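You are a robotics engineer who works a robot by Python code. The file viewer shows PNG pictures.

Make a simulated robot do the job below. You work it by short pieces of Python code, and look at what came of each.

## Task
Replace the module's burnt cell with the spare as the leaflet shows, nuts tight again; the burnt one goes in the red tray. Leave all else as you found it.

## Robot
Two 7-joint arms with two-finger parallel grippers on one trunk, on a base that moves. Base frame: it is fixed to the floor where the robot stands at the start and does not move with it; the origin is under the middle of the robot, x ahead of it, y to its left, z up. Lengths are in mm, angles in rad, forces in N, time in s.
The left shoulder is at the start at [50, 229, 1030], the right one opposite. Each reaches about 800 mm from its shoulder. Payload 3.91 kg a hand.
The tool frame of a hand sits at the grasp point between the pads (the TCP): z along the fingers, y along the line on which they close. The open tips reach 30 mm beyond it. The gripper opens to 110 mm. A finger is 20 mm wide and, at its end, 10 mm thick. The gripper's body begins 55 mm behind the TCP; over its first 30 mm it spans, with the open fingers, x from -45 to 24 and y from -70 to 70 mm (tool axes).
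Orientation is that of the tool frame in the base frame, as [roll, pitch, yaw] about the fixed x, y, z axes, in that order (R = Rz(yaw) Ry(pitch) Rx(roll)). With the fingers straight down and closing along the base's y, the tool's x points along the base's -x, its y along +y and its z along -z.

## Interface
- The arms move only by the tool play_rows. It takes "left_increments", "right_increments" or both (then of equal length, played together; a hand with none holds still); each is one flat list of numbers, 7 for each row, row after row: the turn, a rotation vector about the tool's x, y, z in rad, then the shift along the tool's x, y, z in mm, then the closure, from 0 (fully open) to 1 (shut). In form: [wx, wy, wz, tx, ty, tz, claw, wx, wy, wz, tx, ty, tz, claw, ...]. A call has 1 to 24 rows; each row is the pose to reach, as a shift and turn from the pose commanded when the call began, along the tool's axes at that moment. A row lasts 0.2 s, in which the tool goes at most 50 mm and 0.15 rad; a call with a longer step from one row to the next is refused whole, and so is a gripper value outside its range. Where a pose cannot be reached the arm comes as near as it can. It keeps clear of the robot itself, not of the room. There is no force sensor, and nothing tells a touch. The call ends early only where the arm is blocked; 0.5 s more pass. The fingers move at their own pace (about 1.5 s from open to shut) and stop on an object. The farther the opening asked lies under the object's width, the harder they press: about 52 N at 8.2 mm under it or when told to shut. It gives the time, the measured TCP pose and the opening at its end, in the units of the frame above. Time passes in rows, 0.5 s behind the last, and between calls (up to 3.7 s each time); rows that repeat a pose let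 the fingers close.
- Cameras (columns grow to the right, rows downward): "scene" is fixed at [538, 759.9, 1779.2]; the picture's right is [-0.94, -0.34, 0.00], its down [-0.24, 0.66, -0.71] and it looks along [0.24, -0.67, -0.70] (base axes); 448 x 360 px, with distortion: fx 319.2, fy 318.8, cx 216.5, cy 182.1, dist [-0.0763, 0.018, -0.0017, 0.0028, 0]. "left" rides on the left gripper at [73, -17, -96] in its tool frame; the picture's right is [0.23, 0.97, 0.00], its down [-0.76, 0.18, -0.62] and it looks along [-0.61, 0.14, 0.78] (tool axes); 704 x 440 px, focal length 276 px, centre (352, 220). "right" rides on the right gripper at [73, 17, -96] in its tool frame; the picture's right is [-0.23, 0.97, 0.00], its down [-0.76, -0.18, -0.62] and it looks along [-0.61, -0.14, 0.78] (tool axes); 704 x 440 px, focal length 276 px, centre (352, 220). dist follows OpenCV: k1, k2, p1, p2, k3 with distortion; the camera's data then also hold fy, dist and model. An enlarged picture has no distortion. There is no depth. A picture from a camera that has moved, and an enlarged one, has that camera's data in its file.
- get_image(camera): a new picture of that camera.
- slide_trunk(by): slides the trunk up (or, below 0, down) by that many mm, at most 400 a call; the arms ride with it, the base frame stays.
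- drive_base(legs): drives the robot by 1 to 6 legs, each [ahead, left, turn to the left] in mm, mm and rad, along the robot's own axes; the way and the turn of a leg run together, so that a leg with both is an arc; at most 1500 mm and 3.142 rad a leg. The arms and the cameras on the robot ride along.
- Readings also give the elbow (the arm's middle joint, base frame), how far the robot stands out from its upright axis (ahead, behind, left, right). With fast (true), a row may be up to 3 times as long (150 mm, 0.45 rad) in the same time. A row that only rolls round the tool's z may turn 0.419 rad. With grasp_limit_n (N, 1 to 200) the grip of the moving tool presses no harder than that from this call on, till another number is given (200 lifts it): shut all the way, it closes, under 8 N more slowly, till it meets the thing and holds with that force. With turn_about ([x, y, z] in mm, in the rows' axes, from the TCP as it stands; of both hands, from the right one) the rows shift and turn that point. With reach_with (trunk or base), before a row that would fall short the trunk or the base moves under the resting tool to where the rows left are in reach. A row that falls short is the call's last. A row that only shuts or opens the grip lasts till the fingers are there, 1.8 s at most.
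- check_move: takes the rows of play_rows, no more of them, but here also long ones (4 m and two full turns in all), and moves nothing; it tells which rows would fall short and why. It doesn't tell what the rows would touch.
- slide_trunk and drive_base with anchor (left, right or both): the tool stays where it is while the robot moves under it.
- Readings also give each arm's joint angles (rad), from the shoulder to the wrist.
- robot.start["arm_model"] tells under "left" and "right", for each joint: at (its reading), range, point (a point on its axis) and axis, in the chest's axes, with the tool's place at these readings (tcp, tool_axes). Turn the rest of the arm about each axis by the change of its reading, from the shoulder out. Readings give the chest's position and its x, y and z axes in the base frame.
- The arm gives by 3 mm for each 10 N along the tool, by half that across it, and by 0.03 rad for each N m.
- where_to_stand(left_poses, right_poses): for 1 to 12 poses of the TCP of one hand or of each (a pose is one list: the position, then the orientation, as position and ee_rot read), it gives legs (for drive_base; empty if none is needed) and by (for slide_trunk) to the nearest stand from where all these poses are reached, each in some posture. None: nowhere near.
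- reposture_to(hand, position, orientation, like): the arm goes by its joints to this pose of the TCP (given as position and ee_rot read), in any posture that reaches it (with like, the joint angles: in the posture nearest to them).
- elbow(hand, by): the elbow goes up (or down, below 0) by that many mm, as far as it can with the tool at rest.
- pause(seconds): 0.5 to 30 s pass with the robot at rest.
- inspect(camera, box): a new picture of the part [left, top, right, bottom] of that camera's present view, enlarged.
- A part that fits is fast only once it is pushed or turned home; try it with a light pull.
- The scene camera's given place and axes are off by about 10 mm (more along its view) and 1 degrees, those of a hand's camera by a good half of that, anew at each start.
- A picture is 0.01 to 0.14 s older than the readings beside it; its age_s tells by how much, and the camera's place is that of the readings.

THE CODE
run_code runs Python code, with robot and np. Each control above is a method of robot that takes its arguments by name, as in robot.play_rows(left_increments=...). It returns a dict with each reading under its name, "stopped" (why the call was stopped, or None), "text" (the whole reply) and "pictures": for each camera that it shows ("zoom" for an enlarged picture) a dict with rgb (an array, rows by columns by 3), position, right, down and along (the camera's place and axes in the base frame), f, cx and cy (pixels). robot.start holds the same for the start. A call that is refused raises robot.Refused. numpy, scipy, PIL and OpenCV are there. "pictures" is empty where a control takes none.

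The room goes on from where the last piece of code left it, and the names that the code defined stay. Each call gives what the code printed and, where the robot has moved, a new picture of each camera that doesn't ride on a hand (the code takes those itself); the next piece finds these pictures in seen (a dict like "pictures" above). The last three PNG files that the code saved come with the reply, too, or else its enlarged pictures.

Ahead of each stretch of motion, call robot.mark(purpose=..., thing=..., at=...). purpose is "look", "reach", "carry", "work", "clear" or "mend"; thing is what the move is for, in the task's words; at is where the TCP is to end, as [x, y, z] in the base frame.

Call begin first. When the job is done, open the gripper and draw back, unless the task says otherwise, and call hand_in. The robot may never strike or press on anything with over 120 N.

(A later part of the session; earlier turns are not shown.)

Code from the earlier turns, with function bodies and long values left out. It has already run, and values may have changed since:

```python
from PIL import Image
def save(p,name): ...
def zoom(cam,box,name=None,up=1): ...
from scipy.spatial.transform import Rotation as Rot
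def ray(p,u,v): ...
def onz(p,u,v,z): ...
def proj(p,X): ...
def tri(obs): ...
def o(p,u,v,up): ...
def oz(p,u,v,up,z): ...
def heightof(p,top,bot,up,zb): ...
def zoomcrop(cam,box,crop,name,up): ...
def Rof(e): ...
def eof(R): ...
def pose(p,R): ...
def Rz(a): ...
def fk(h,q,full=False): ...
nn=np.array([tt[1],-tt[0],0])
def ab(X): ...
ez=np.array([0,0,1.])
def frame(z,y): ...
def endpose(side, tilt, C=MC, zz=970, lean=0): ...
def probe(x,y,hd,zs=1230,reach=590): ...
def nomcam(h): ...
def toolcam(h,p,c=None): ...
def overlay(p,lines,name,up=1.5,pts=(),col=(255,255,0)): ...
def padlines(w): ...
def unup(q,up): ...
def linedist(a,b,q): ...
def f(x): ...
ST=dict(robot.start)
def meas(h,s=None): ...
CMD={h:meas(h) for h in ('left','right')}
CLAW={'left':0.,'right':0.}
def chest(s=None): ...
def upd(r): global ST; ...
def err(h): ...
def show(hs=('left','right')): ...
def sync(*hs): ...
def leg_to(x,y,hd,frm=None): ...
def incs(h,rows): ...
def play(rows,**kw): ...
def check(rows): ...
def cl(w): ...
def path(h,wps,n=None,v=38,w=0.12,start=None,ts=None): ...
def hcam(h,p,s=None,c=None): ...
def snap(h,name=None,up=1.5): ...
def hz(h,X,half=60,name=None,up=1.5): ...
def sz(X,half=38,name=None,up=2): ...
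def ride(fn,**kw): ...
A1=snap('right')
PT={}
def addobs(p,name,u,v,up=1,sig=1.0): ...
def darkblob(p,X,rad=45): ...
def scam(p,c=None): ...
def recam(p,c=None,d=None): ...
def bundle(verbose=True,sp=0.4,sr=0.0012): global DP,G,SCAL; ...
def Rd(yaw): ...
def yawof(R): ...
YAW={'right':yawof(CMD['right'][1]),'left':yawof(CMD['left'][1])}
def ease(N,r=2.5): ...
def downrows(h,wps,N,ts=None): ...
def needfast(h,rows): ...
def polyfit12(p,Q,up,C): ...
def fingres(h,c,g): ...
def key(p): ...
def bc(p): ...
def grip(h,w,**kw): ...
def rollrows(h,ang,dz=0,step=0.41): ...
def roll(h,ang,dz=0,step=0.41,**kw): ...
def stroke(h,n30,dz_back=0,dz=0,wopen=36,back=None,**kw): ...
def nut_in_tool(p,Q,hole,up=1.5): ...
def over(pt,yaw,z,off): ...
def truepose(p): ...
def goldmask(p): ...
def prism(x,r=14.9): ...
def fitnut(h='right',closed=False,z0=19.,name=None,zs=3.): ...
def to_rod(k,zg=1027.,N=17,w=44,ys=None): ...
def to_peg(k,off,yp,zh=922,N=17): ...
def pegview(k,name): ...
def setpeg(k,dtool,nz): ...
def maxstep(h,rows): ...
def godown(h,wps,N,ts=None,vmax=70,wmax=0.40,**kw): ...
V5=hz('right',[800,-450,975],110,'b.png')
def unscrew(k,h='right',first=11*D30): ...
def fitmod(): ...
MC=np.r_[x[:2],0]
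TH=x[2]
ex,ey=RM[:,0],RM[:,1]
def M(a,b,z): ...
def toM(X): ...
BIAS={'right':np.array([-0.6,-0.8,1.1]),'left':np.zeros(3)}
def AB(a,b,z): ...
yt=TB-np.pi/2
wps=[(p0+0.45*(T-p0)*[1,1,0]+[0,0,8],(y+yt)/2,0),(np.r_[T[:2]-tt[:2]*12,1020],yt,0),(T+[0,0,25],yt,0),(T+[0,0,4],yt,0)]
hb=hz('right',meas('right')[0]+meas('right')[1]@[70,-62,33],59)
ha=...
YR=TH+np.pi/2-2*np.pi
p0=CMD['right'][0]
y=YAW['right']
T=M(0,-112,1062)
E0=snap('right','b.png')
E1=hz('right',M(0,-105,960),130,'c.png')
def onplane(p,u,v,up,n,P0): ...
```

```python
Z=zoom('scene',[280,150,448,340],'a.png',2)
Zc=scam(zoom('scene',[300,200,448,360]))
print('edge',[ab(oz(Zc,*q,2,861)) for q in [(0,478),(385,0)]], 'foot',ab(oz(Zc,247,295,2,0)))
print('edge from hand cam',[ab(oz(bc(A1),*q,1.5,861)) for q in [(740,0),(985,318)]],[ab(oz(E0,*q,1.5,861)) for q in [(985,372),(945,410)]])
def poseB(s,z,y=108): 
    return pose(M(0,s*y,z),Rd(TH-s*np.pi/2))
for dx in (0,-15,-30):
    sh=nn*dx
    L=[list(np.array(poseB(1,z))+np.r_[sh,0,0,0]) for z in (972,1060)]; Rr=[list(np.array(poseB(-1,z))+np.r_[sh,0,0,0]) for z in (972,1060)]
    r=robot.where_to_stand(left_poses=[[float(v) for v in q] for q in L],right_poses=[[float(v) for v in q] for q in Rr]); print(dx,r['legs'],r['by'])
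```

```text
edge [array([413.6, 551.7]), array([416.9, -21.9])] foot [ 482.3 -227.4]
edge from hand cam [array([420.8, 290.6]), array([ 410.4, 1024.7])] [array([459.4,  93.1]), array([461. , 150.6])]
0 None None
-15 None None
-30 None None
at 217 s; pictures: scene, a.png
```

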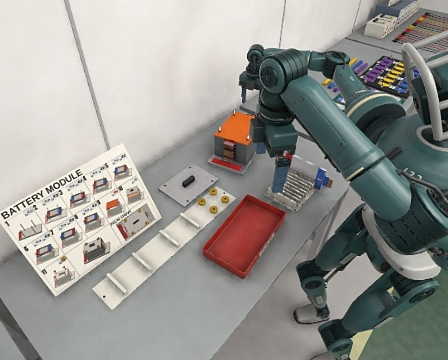

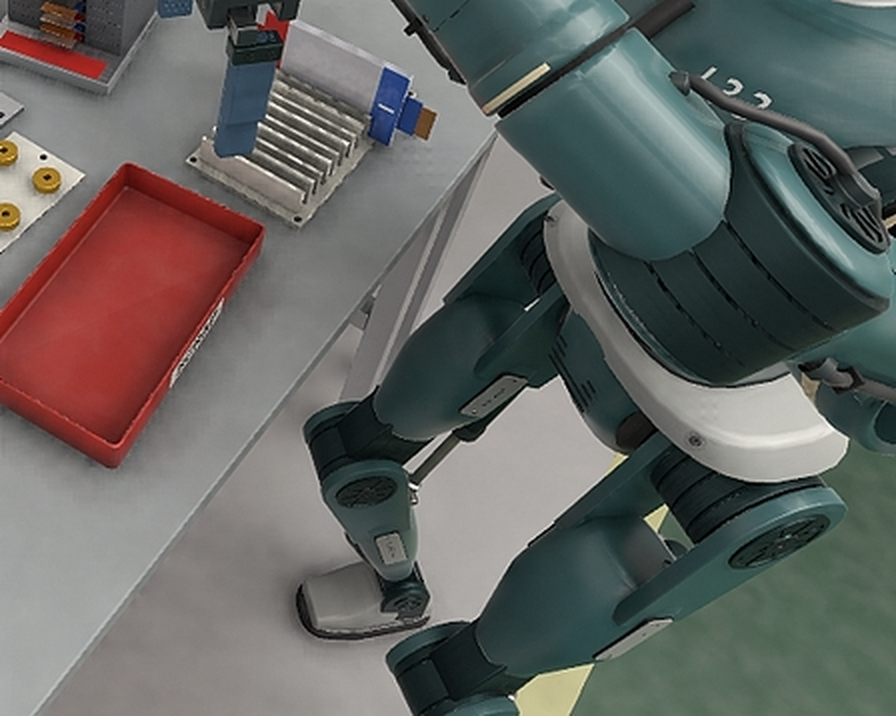

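```python
H0N=np.arctan2(nn[1],nn[0])
def stand(a,b,h): X=AB(a,b,0); return [X[0],X[1],H0N+h]
STAND_A=list(ST['robot x, y, heading'])
s1=stand(245,60,0.3); s2=stand(279,50,0.07)
legs=[leg_to(*s1),leg_to(*s2,frm=s1)]; print(legs)
r=ride(robot.drive_base,legs=legs,anchor='right'); print(r['text'])
sync('left'); YAW['left']=yawof(CMD['left'][1]); show(); print(ab(ST['robot x, y, heading']))
```

```text
[[10.36209303475505, -43.013456320120696, -0.5972247872206233], [31.650083128738878, -16.119050233274894, -0.22999999999999998]]
time_s: 224.7
left_position: [711.4, -174.1, 1334.5]
left_ee_rot: [3.141, -0.001, 2.822]
left_opening: 110.1
left_joint angles: [2.149, 0.15, -1.454, 1.101, -1.117, 1.986, -2.058]
left_elbow: [645.1, 88.1, 1393.6]
right_position: [813.6, -444.2, 1064.9]
right_ee_rot: [3.14, 0.002, -1.698]
right_opening: 63.7
right_joint angles: [1.473, 0.276, -1.134, 0.728, -1.943, 1.768, 1.772]
right_elbow: [519.6, -447.8, 1204.9]
trunk travel left (down, up): [-445.0, 58.0]
robot x, y, heading: [274.4, -53.1, -0.32]
stands out: [692.0, 295.0, 321.0, 367.0]
chest position: [276.8, -56.0, 1226.0]
chest axes: [[0.9491, -0.3149, 0.0], [0.3149, 0.9491, 0.0003], [-0.0001, -0.0003, 1.0]]
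left [ 711.4 -174.1 1334.5] [3.141, -0.001, 2.822] open 110.1 err [0. 0. 0.] mrad [0. 0. 0.] q [2.15, 0.15, -1.45, 1.1, -1.12, 1.99, -2.06]
right [ 813.6 -444.2 1064.9] [3.14, 0.002, -1.698] open 63.7 err [-0.  -2.   1.9] mrad [5.2 0.9 0.3] q [1.47, 0.28, -1.13, 0.73, -1.94, 1.77, 1.77]
t 224.7 base [274.4, -53.1, -0.32] chest [276.8, -56.0, 1226.0]
[274.8  51.2]
at 225 s; pictures: scene
```

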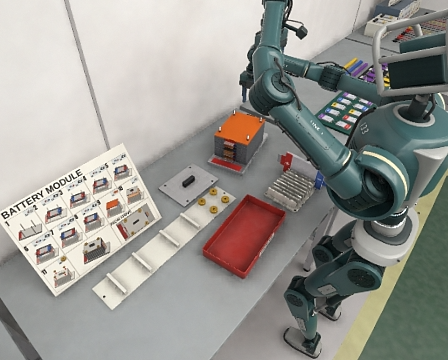

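```python
YL=TH-np.pi/2+2*np.pi
T=M(0,114,1062)
wps=[(T+[-15,5,40],YL-0.5,70),(T,YL,64)]
rows,_=downrows('left',wps,16,[10,2]); print(check({'left':rows}))
robot.mark(purpose='reach',thing='upper two cell frames, left end',at=list(M(0,108,987)))
godown('left',wps,16,[10,2]); show(); print(ST['left_elbow'])
F0=snap('left','a.png'); F1=hz('left',M(0,105,960),130,'b.png'); E2=hz('right',M(0,-105,960),130,'c.png')
```

```text
left hand would fall short: row 9, 10, 11, 12, 13, 14, 15, 16 (row 9: joint 7 at its end (1 is at the shoulder); short by 8.0 mm and 2.094 rad; another posture of the arm reaches the last pose; with reach_with the robot looks for a place from which the rows are in reach)
left [ 843.6 -213.8 1062.6] [-3.137, 0.002, 1.453] open 64.0 err [2.1 0.9 0.6] mrad [-1.4  4.8  1.7] q [1.86, -0.04, -2.19, 0.81, -0.91, 1.36, 2.45]
right [ 813.7 -443.9 1064.6] [3.14, 0.002, -1.696] open 63.7 err [ 0.1 -1.7  1.6] mrad [5.2 1.  2.3] q [1.47, 0.28, -1.14, 0.73, -1.94, 1.77, 1.77]
t 228.8 base [274.4, -53.0, -0.319] chest [275.9, -55.2, 1227.2]
[670.0, 29.2, 1305.5]
at 229 s; pictures: scene, a.png, b.png, c.png
```

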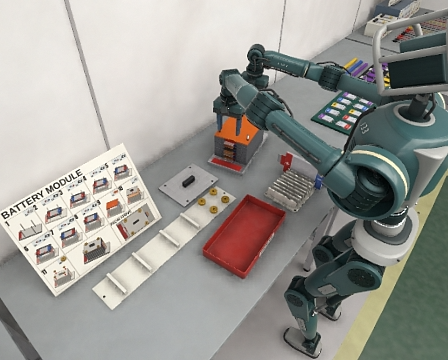

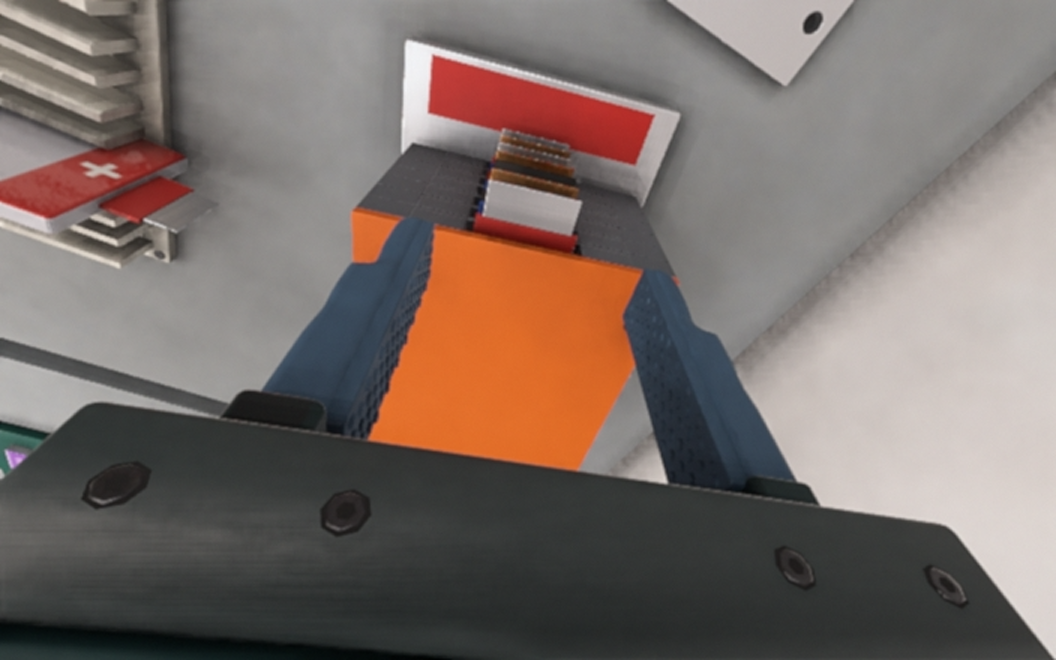

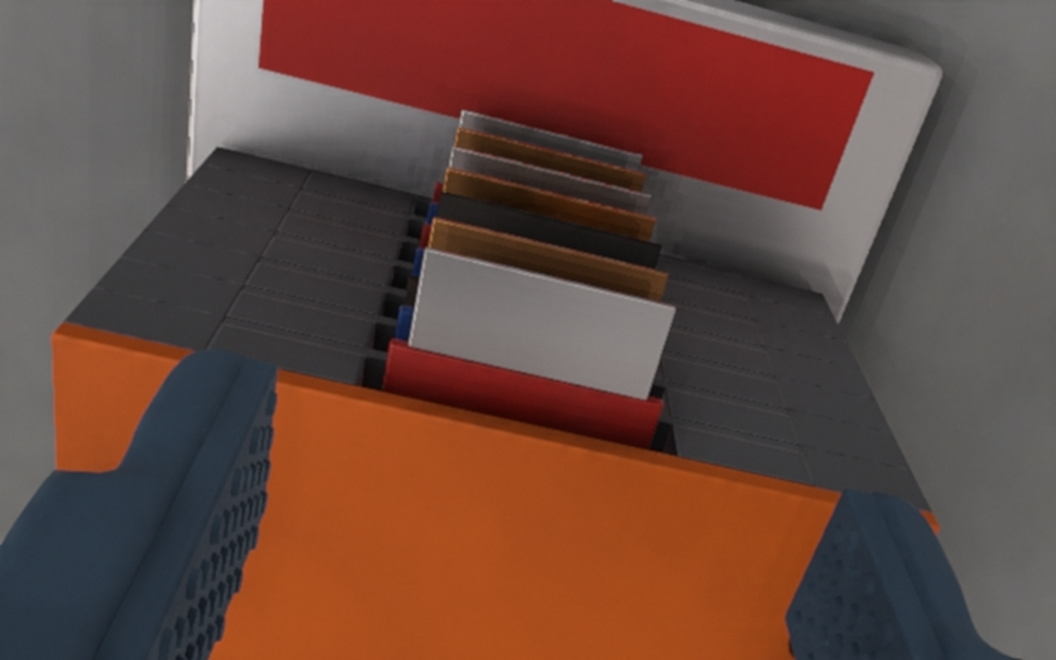

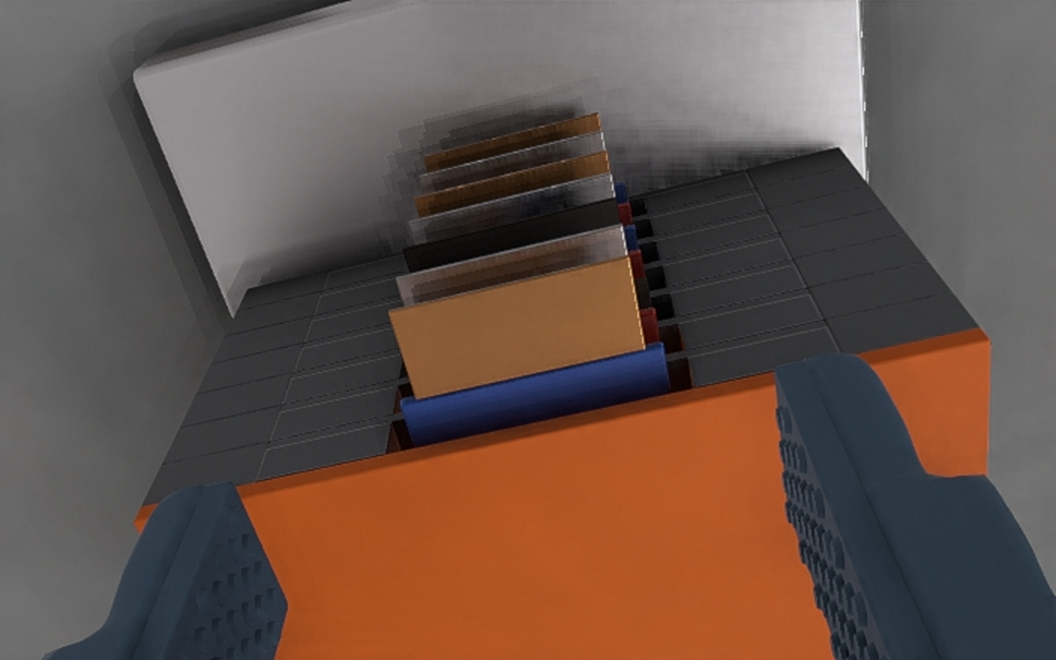

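```python
ZT=lambda k:888.3+14.5*(k-1)
ZF=lambda k:879.6+14.5*(k-1)     # bottom of frame k
Fd=hz('left',PT['rackFR'],59,'c.png')
def endmodel(s,ks=(1,5,6,7),top=985.3):
    L=[[M(-73,s*98,879.6),M(73,s*98,879.6),M(73,s*98,top),M(-73,s*98,top),M(-73,s*98,879.6)]]
    for k in ks: L.append([M(-20,s*104.5,ZT(k)),M(-20,s*120.8,ZT(k)),M(20,s*120.8,ZT(k)),M(20,s*104.5,ZT(k))])
    return L
overlay(F1,endmodel(1),'a.png',col=(0,255,255)); overlay(E2,endmodel(-1),'b.png',col=(0,255,255))
print((proj(Fd,PT['rackFR'])+.5)*1.5-.5)
```

```text
[528.3 330.1]
at 229 s; pictures: c.png, a.png, b.png
```

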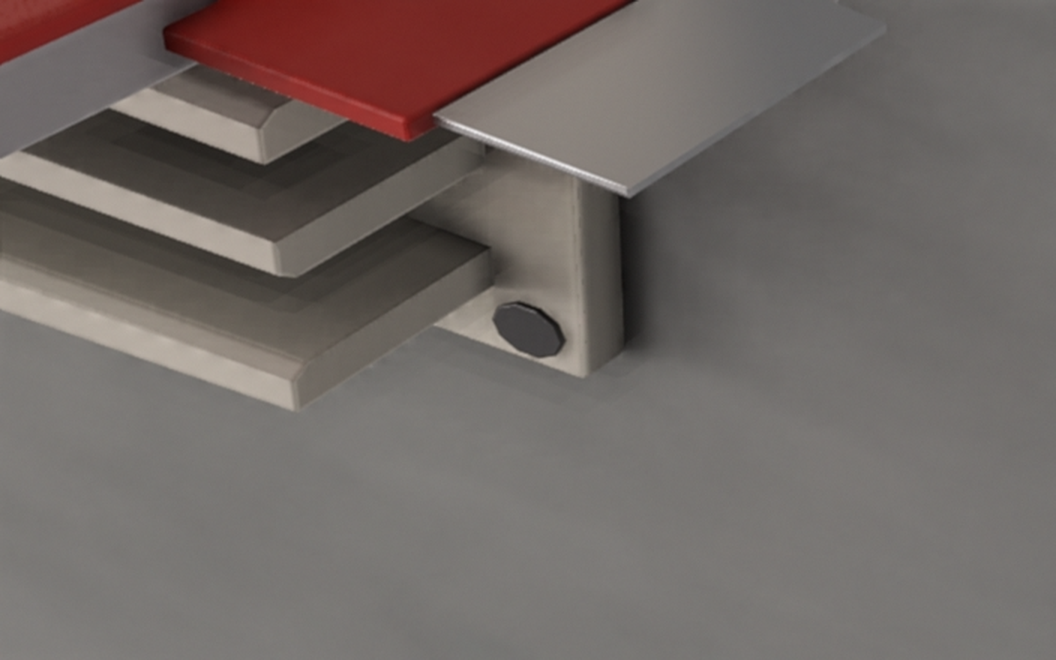

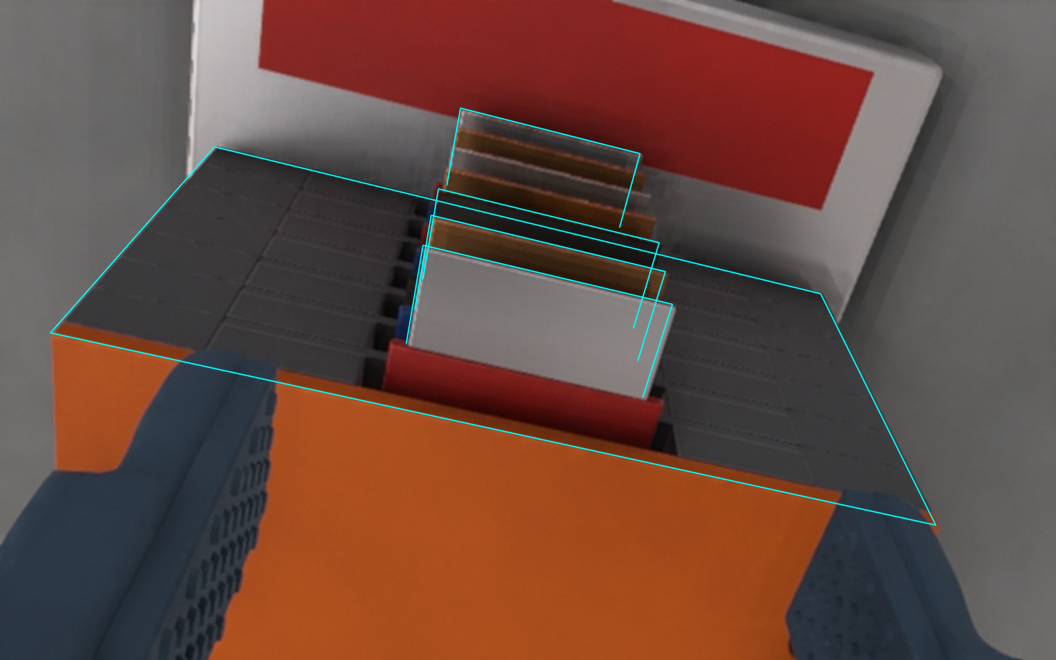

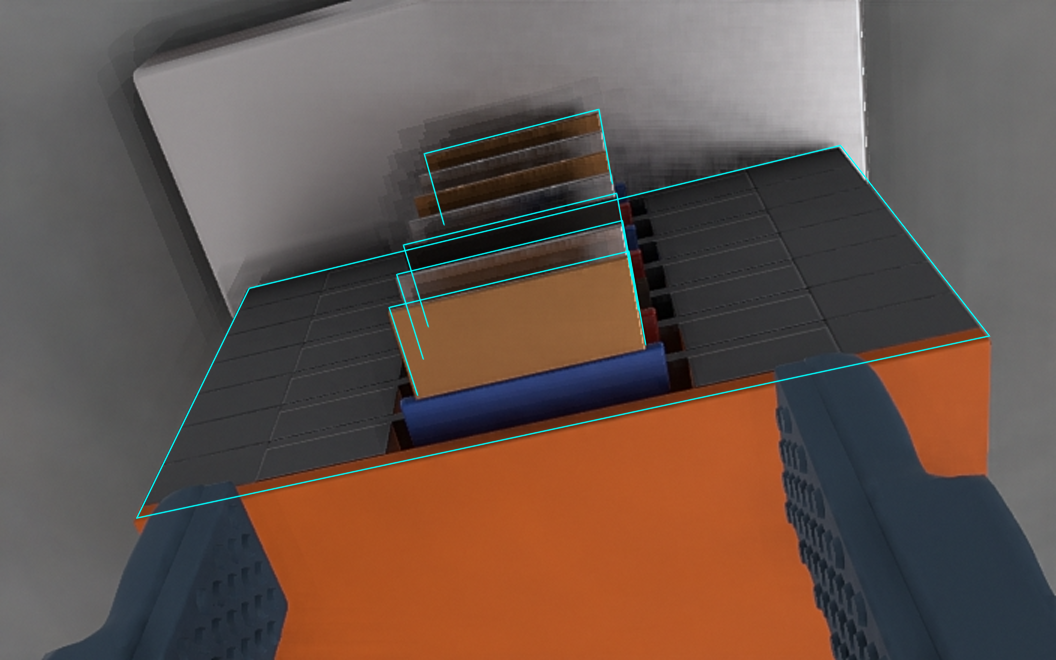

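```python
SIDE={'left':1,'right':-1}
def Ry(a): return Rot.from_euler('y',a).as_matrix()
def endpose(h,C,th,gy,tipz,tilt):
    """TCP pose with the middle of the finger tips gy from the centre along the long axis"""
    s=SIDE[h]; R=Rd(th-s*np.pi/2)@Ry(-tilt)
    tip=np.r_[C[:2],tipz]+Rz(th)[:,1]*s*gy
    return tip-30*R[:,2],R
def tipM(h):
    X,R=meas(h); return toM(X+30*R[:,2])
def both(wps,N=None,ts=None,**kw):
    """wps: dict hand -> list of (p,R,claw); same timing for both"""
    hs=list(wps)
    if ts is None:
        ts=None
        for h in hs:
            W=[(CMD[h][0],CMD[h][1],CLAW[h])]+wps[h]
            d=np.array([max(np.linalg.norm(W[i+1][0]-W[i][0])/38,Rot.from_matrix(W[i][1].T@W[i+1][1]).magnitude()/0.12,0.5) for i in range(len(W)-1)])
            ts=d if ts is None else np.maximum(ts,d)
    N=N or int(np.ceil(sum(ts)*1.15+1))
    while True:
        rows={h:path(h,wps[h],n=N,ts=ts) for h in hs}
        if not any(needfast(h,rows[h]) for h in hs): break
        N+=1
    if kw.pop('dry',False): return rows
    return play(rows,**kw)
BIAS['left']=np.array([1.6,0.7,0.7]); BIAS['right']=np.array([0.,-1.7,1.6])
TILT=0.05
def wp(h,C,th,gy,tipz,w,tilt=TILT):
    p,R=endpose(h,C,th,gy,tipz,tilt); return (p-BIAS[h],R,cl(w))
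W={h:[wp(h,MC,TH,113,1000,62),wp(h,MC,TH,112,956.5,58)] for h in SIDE}
rows=both(W,10,[3,6],dry=True); print(check(rows))
both(W,10,[3,6]); show(); print(tipM('left'),tipM('right'))
def endviews(z=965,a='a.png',b='b.png',ks=(5,6,7)):
    out={}
    for h,n in (('left',a),('right',b)):
        out[h]=hz(h,M(0,SIDE[h]*105,z),125); overlay(out[h],endmodel(SIDE[h],ks,986),n,col=(0,255,255))
    return out
G0=endviews(); sz(M(0,100,960),38,'c.png')
```

```text
every row is in reach
left [ 840.1 -214.7  987.2] [-3.141, 0.047, 1.453] open 58.4 err [0.2 1.2 1.4] mrad [3.  0.2 1.7] q [1.74, -0.01, -2.22, 0.86, -0.95, 1.19, 2.47]
right [ 814.3 -441.3  986.3] [3.137, 0.05, -1.69] open 58.8 err [-0.1 -2.4  1.4] mrad [0.5 4.6 0.6] q [1.35, 0.27, -1.14, 0.69, -1.94, 1.62, 1.74]
t 231.2 base [274.4, -53.0, -0.319] chest [275.9, -55.2, 1227.2]
[ -1.5 112.5 957.2] [  -0.2 -112.7  956.3]
at 231 s; pictures: scene, a.png, b.png, c.png
```

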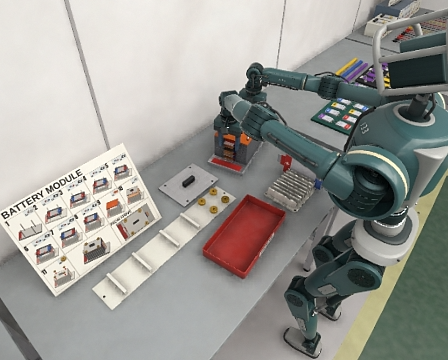

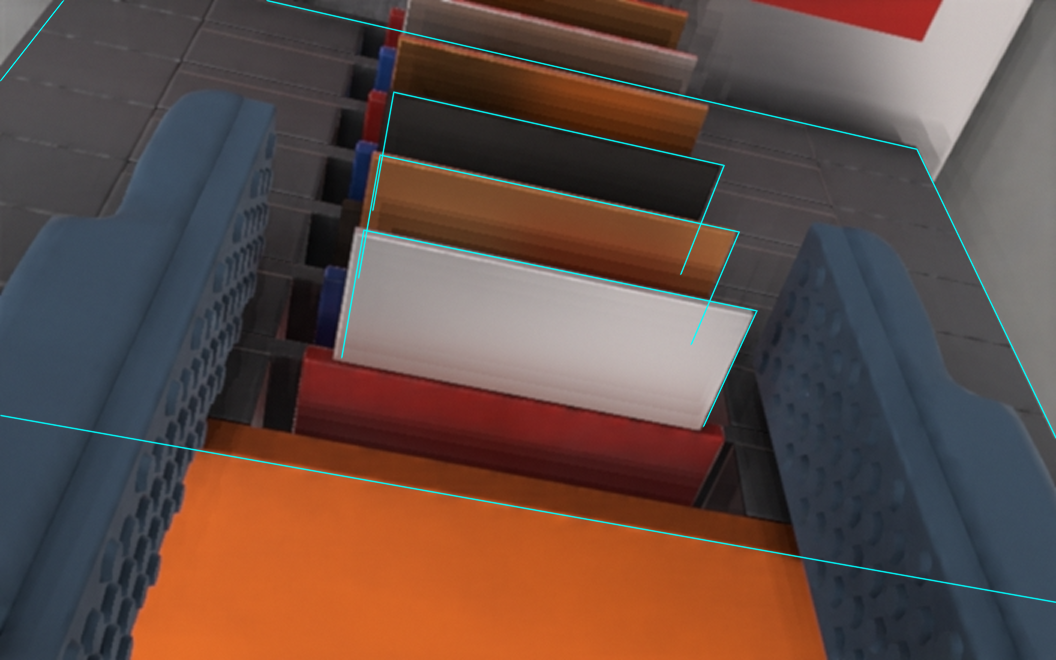

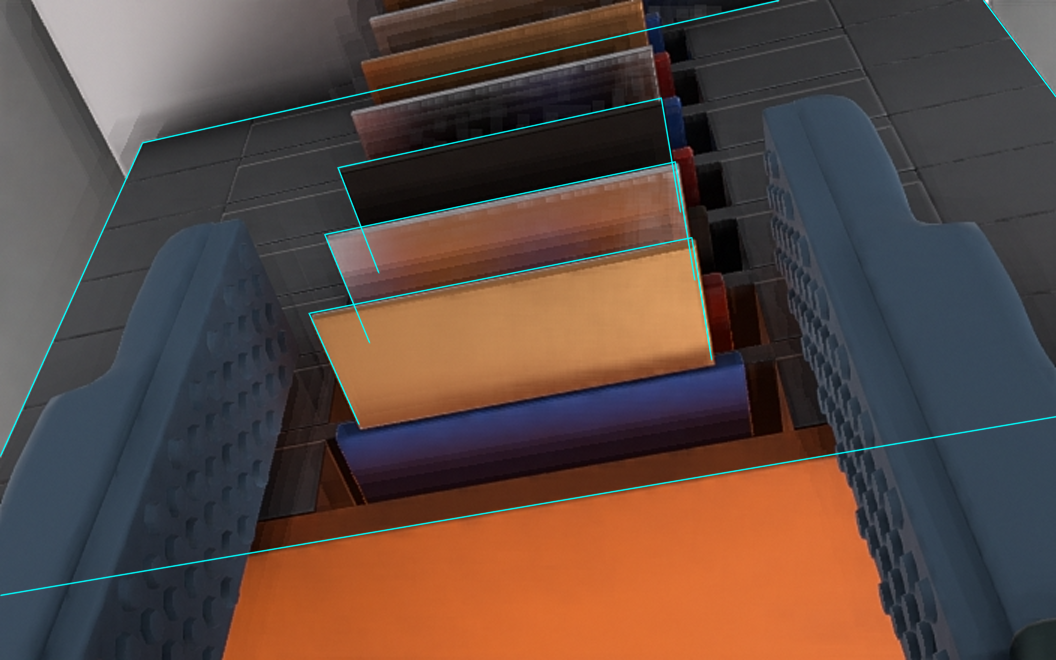

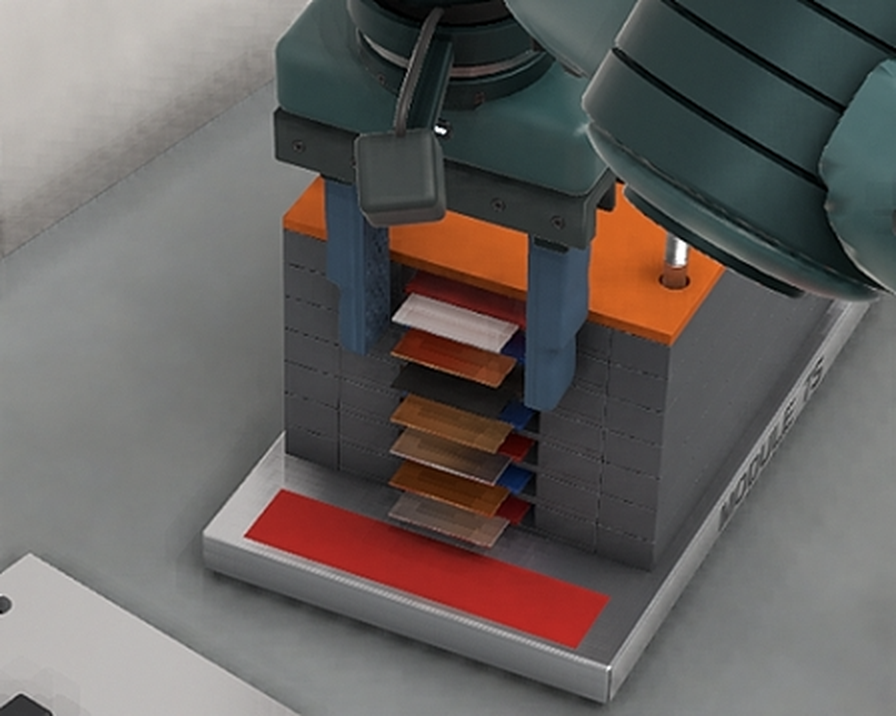

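```python
BIAS['left']=BIAS['left']-ex*1.0+ey*0.5+ez*0.7; BIAS['right']=BIAS['right']-ey*0.6-ez*0.2
GY=104.3; TZ=956.5
robot.mark(purpose='work',thing='upper two cell frames with pad',at=list(M(0,108,987)))
both({h:[wp(h,MC,TH,109,TZ,52),wp(h,MC,TH,GY,TZ,52)] for h in SIDE},5,[2,3]); show(); print(tipM('left'),tipM('right'))
play({h:[CMD[h]+(1.0,)] for h in SIDE},grasp_limit_n=32); show(); print(tipM('left'),tipM('right'))
G1=endviews(); sz(M(0,100,960),38,'c.png')
```

```text
left [ 842.9 -219.1  984.6] [-3.141, 0.034, 1.451] open 52.4 err [ 3.   5.1 -0.5] mrad [16.  -1.3 -0.3] q [1.73, -0.04, -2.22, 0.81, -0.96, 1.21, 2.46]
right [ 815.9 -436.4  987.5] [3.136, 0.038, -1.695] open 52.1 err [ 0.5 -5.7  2.4] mrad [-11.2   7.   -4.4] q [1.35, 0.26, -1.15, 0.7, -1.95, 1.63, 1.75]
t 232.4 base [274.4, -53.0, -0.319] chest [275.9, -54.9, 1227.2]
[  1.8 108.8 954.6] [   0.8 -108.   957.5]
left [ 843.  -219.3  984.3] [-3.139, 0.035, 1.455] open 46.0 err [ 3.1  4.9 -0.8] mrad [15.2  0.8  3.6] q [1.73, -0.04, -2.22, 0.81, -0.95, 1.21, 2.46]
right [ 815.5 -436.3  987.8] [3.134, 0.041, -1.695] open 45.7 err [ 0.1 -5.6  2.7] mrad [-8.   8.6 -4.3] q [1.35, 0.26, -1.15, 0.7, -1.95, 1.63, 1.76]
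t 233.2 base [274.4, -53.0, -0.319] chest [275.9, -55.2, 1227.2]
[  1.9 108.6 954.3] [   0.3 -107.8  957.8]
at 233 s; pictures: scene, a.png, b.png, c.png
```

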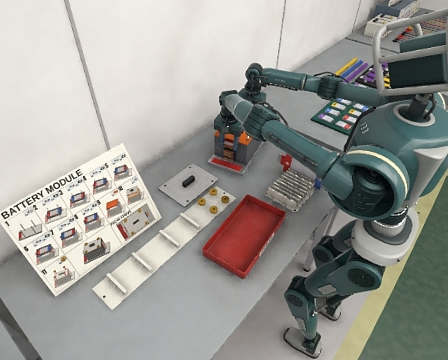

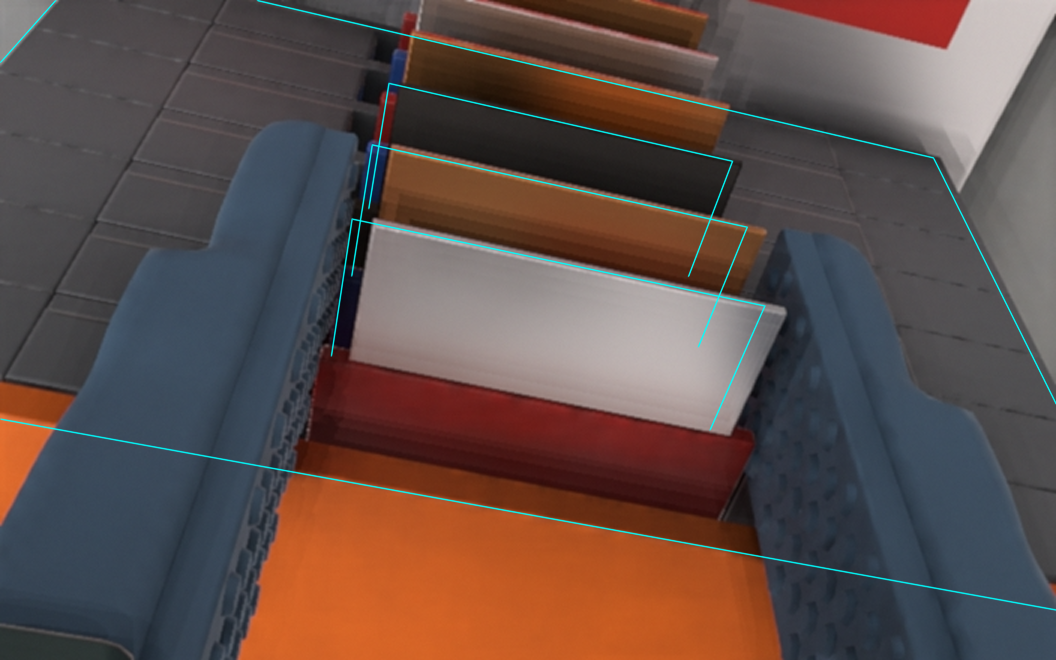

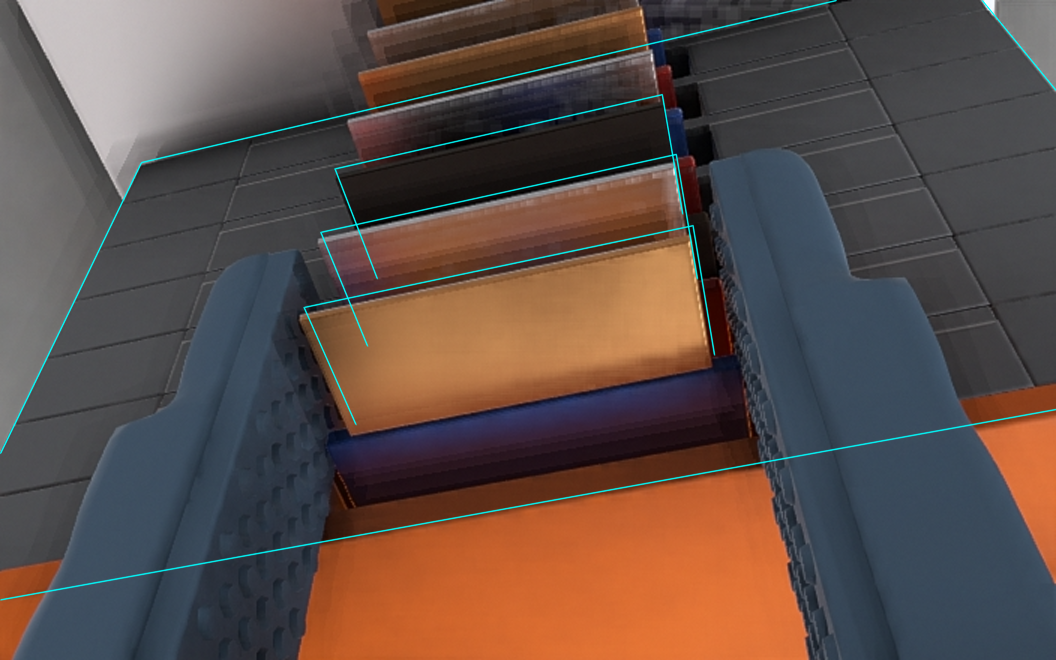

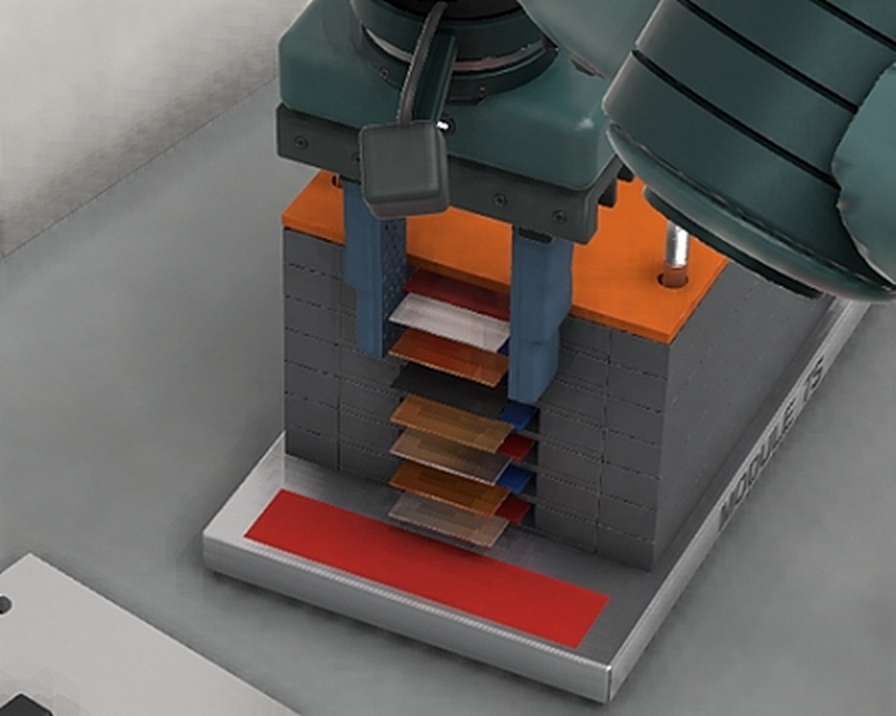

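```python
PK0={h:dict(cmd=(CMD[h][0].copy(),CMD[h][1].copy()),meas=meas(h)) for h in SIDE}
def shift2(ds,N=None,ts=None,**kw):
    ds=[d if isinstance(d,dict) else {h:d for h in SIDE} for d in ds]
    return both({h:[(CMD[h][0]+np.array(d[h],float),CMD[h][1],CLAW[h]) for d in ds] for h in SIDE},N,ts,**kw)
robot.mark(purpose='carry',thing='upper two cell frames with pad',at=list(M(0,108,1060)))
shift2([[0,0,12]],6); show(); print(tipM('left'),tipM('right'))
G2={h:snap(h,n) for h,n in (('left','a.png'),('right','b.png'))}; sz(M(0,60,960),38,'c.png')
```

```text
left [ 843.1 -221.9  993.3] [-3.135, 0.033, 1.452] open 45.8 err [ 3.2  2.3 -3.8] mrad [17.7  4.5  0.5] q [1.74, -0.04, -2.21, 0.81, -0.95, 1.23, 2.46]
right [ 816.  -435.9  993.6] [3.133, 0.039, -1.701] open 45.8 err [ 0.6 -5.2 -3.5] mrad [ -9.8   9.9 -10.3] q [1.36, 0.27, -1.15, 0.72, -1.94, 1.65, 1.77]
t 234.7 base [274.4, -53.0, -0.319] chest [277.0, -55.5, 1226.2]
[  2.2 106.1 963.3] [   0.8 -107.4  963.6]
at 235 s; pictures: scene, a.png, b.png, c.png
```

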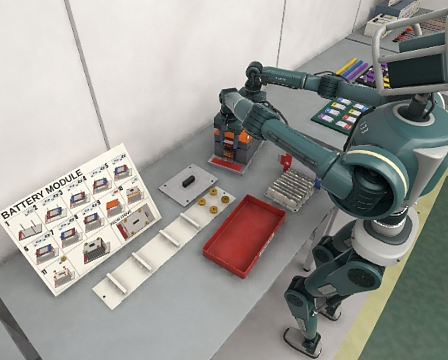

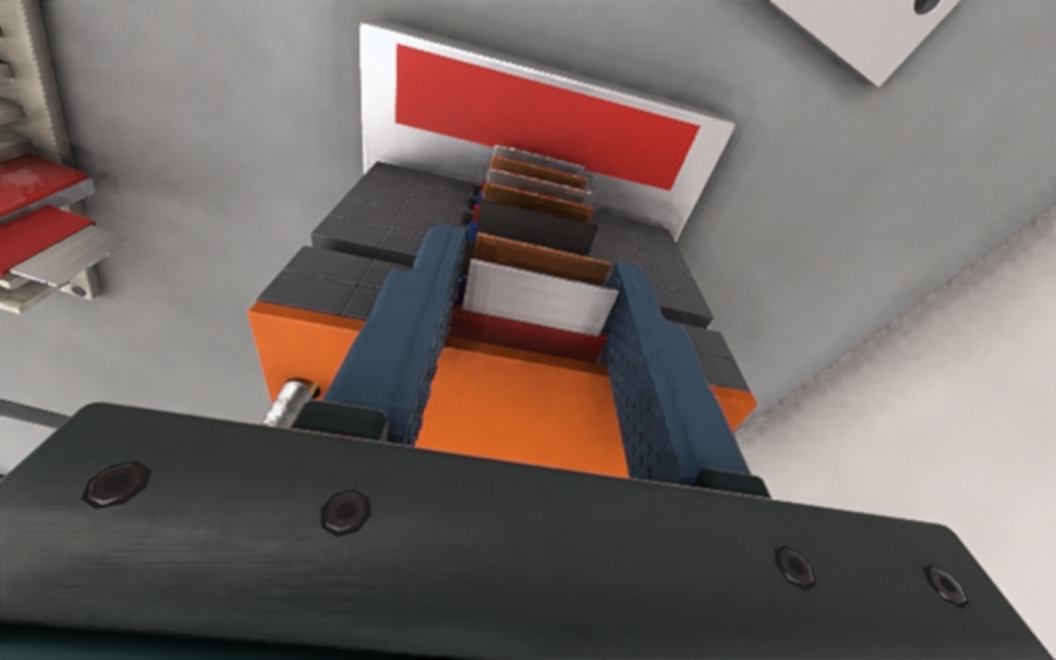

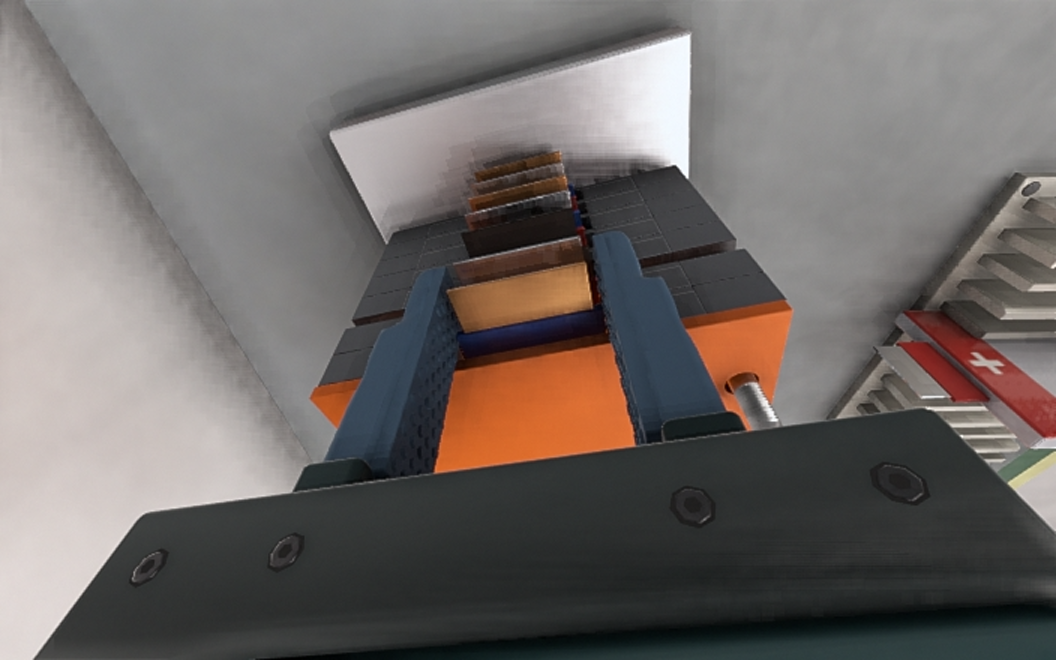

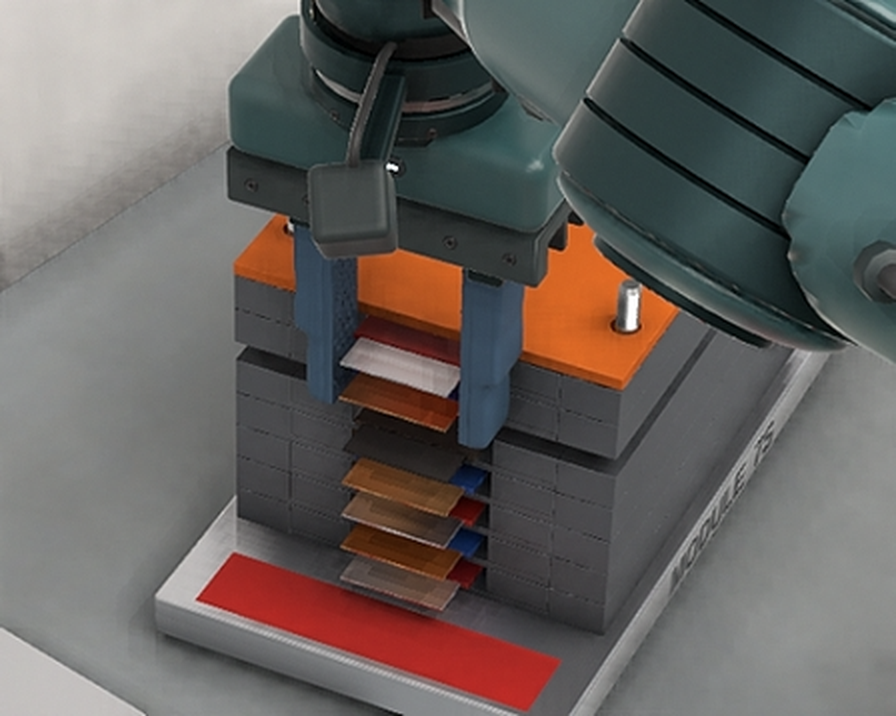

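```python
G3={h:hz(h,M(0,SIDE[h]*100,975),190,n) for h,n in (('left','a.png'),('right','b.png'))}
sz(M(-30,100,965),20,'c.png')
```

```text
at 235 s; pictures: a.png, b.png, c.png
```

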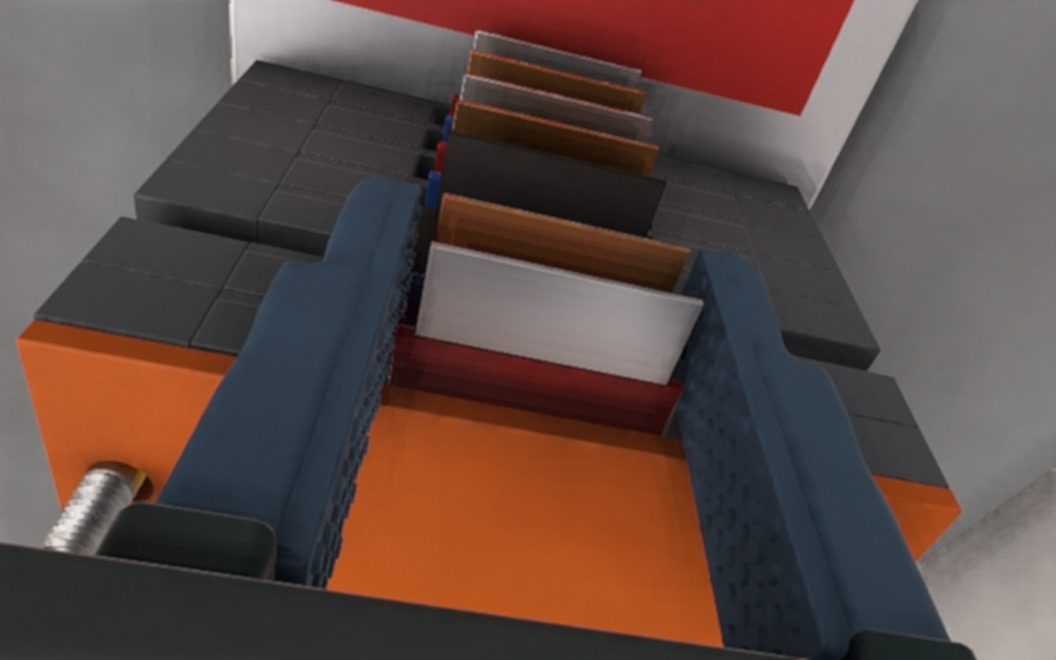

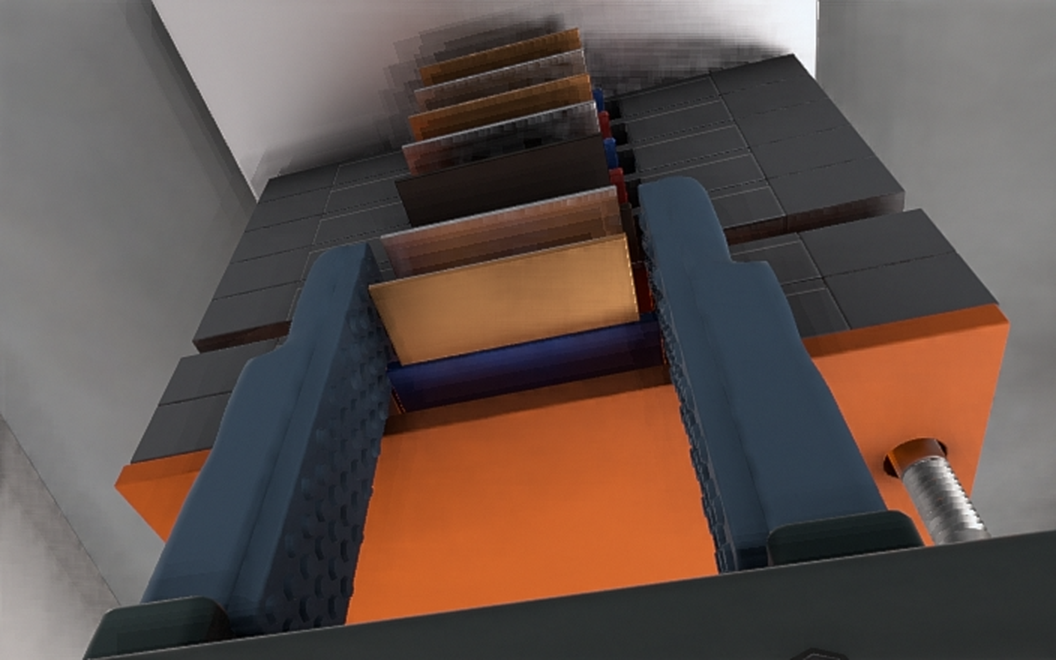

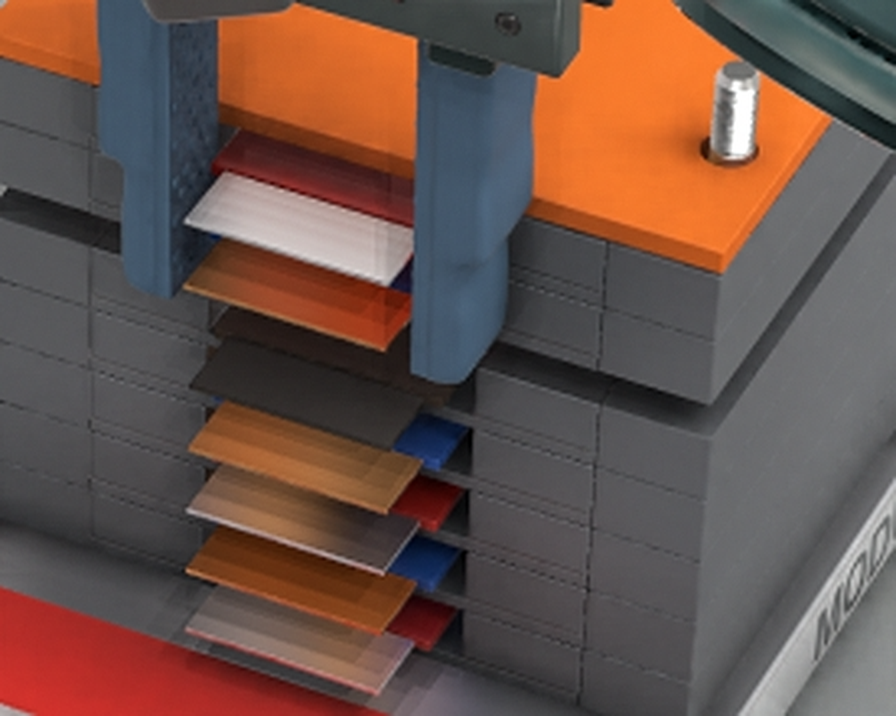

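```python
from scipy.optimize import brentq
def pair(p,a,b,W=146.,up=1.5):
    zc=p['position'][2]
    z=brentq(lambda z:np.linalg.norm(oz(p,*a,up,z)-oz(p,*b,up,z))-W,zc-500,zc-20)
    return oz(p,*a,up,z),oz(p,*b,up,z)
FE={'left':dict(f6=((123,218),(893,377)),f7=((35,317),(948,486)),pad=((19,339),(960,511)),f5=((135,194),(879,349)),f1=((257,60),(797,186))),
    'right':dict(f6=((921,208),(182,358)),f7=((998,304),(133,462)),pad=((1008,322),(116,484)),f5=((905,189),(194,341)),f1=((793,54),(269,179)))}
for h in SIDE:
    X,R=meas(h)
    for k,(a,b) in FE[h].items():
        A,B=pair(G3[h],a,b); print(h,k,toM(A),toM(B),'tool',R.T@((A+B)/2-X))
```

```text
left f6 [-71.6  95.9 960.6] [ 74.4  95.4 960.6] tool [-10.3  -0.8  33.1]
left f7 [-71.9  95.5 989.2] [ 74.1  95.7 989.2] tool [-11.3  -1.2   4.5]
left pad [-71.5  95.4 994.2] [ 74.5  95.3 994.2] tool [-11.8  -0.9  -0.5]
left f5 [-72.6  96.4 953.1] [ 73.4  96.4 953.1] tool [-9.3 -1.7 40.5]
left f1 [-72.5  96.4 881. ] [ 73.5  96.5 881. ] tool [ -7.   -1.2 112.6]
right f6 [-72.4 -96.7 958.3] [ 73.6 -97.6 958.3] tool [-10.1   0.3  35.7]
right f7 [-72.5 -96.2 986.6] [ 73.5 -97.4 986.6] tool [-11.5   0.6   7.4]
right pad [-71.5 -97.  991.7] [ 74.5 -97.7 991.7] tool [-11.2  -0.4   2.4]
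right f5 [-72.3 -96.8 951.5] [ 73.7 -96.5 951.5] tool [-10.3   0.   42.6]
right f1 [-72.  -96.8 879.4] [ 74.  -97.1 879.4] tool [ -7.2  -0.8 114.5]
at 235 s; pictures: none, as the robot has not moved
```

```python
cl_=-1.5*ex+0.5*ey; cr_=0.4*ey
ds=[{'left':cl_+[0,0,10],'right':cr_+[0,0,10]},{'left':cl_+[0,0,70],'right':cr_+[0,0,70]}]
print(check(shift2(ds,16,[3,10],dry=True)))
shift2(ds,16,[3,10]); show(); print(tipM('left'),tipM('right'))
PK1={h:dict(cmd=(CMD[h][0].copy(),CMD[h][1].copy()),meas=meas(h)) for h in SIDE}
G4={h:hz(h,M(0,SIDE[h]*100,1035),200,n) for h,n in (('left','a.png'),('right','b.png'))}
sz(M(0,20,990),45,'c.png')
```

```text
every row is in reach
left [ 838.9 -220.5 1062.5] [-3.137, 0.031, 1.466] open 45.8 err [ 0.4  3.  -4.6] mrad [19.4  2.4 14.6] q [1.87, -0.02, -2.17, 0.85, -0.92, 1.33, 2.49]
right [ 815.9 -435.6 1063.9] [3.134, 0.042, -1.687] open 45.8 err [ 0.4 -5.3 -3.2] mrad [-7.1  8.5  3.7] q [1.47, 0.27, -1.13, 0.72, -1.91, 1.76, 1.77]
t 238.2 base [274.4, -53.0, -0.319] chest [276.8, -55.5, 1226.2]
[  -2.1  107.  1032.5] [   0.6 -107.1 1033.9]
at 238 s; pictures: scene, a.png, b.png, c.png
```

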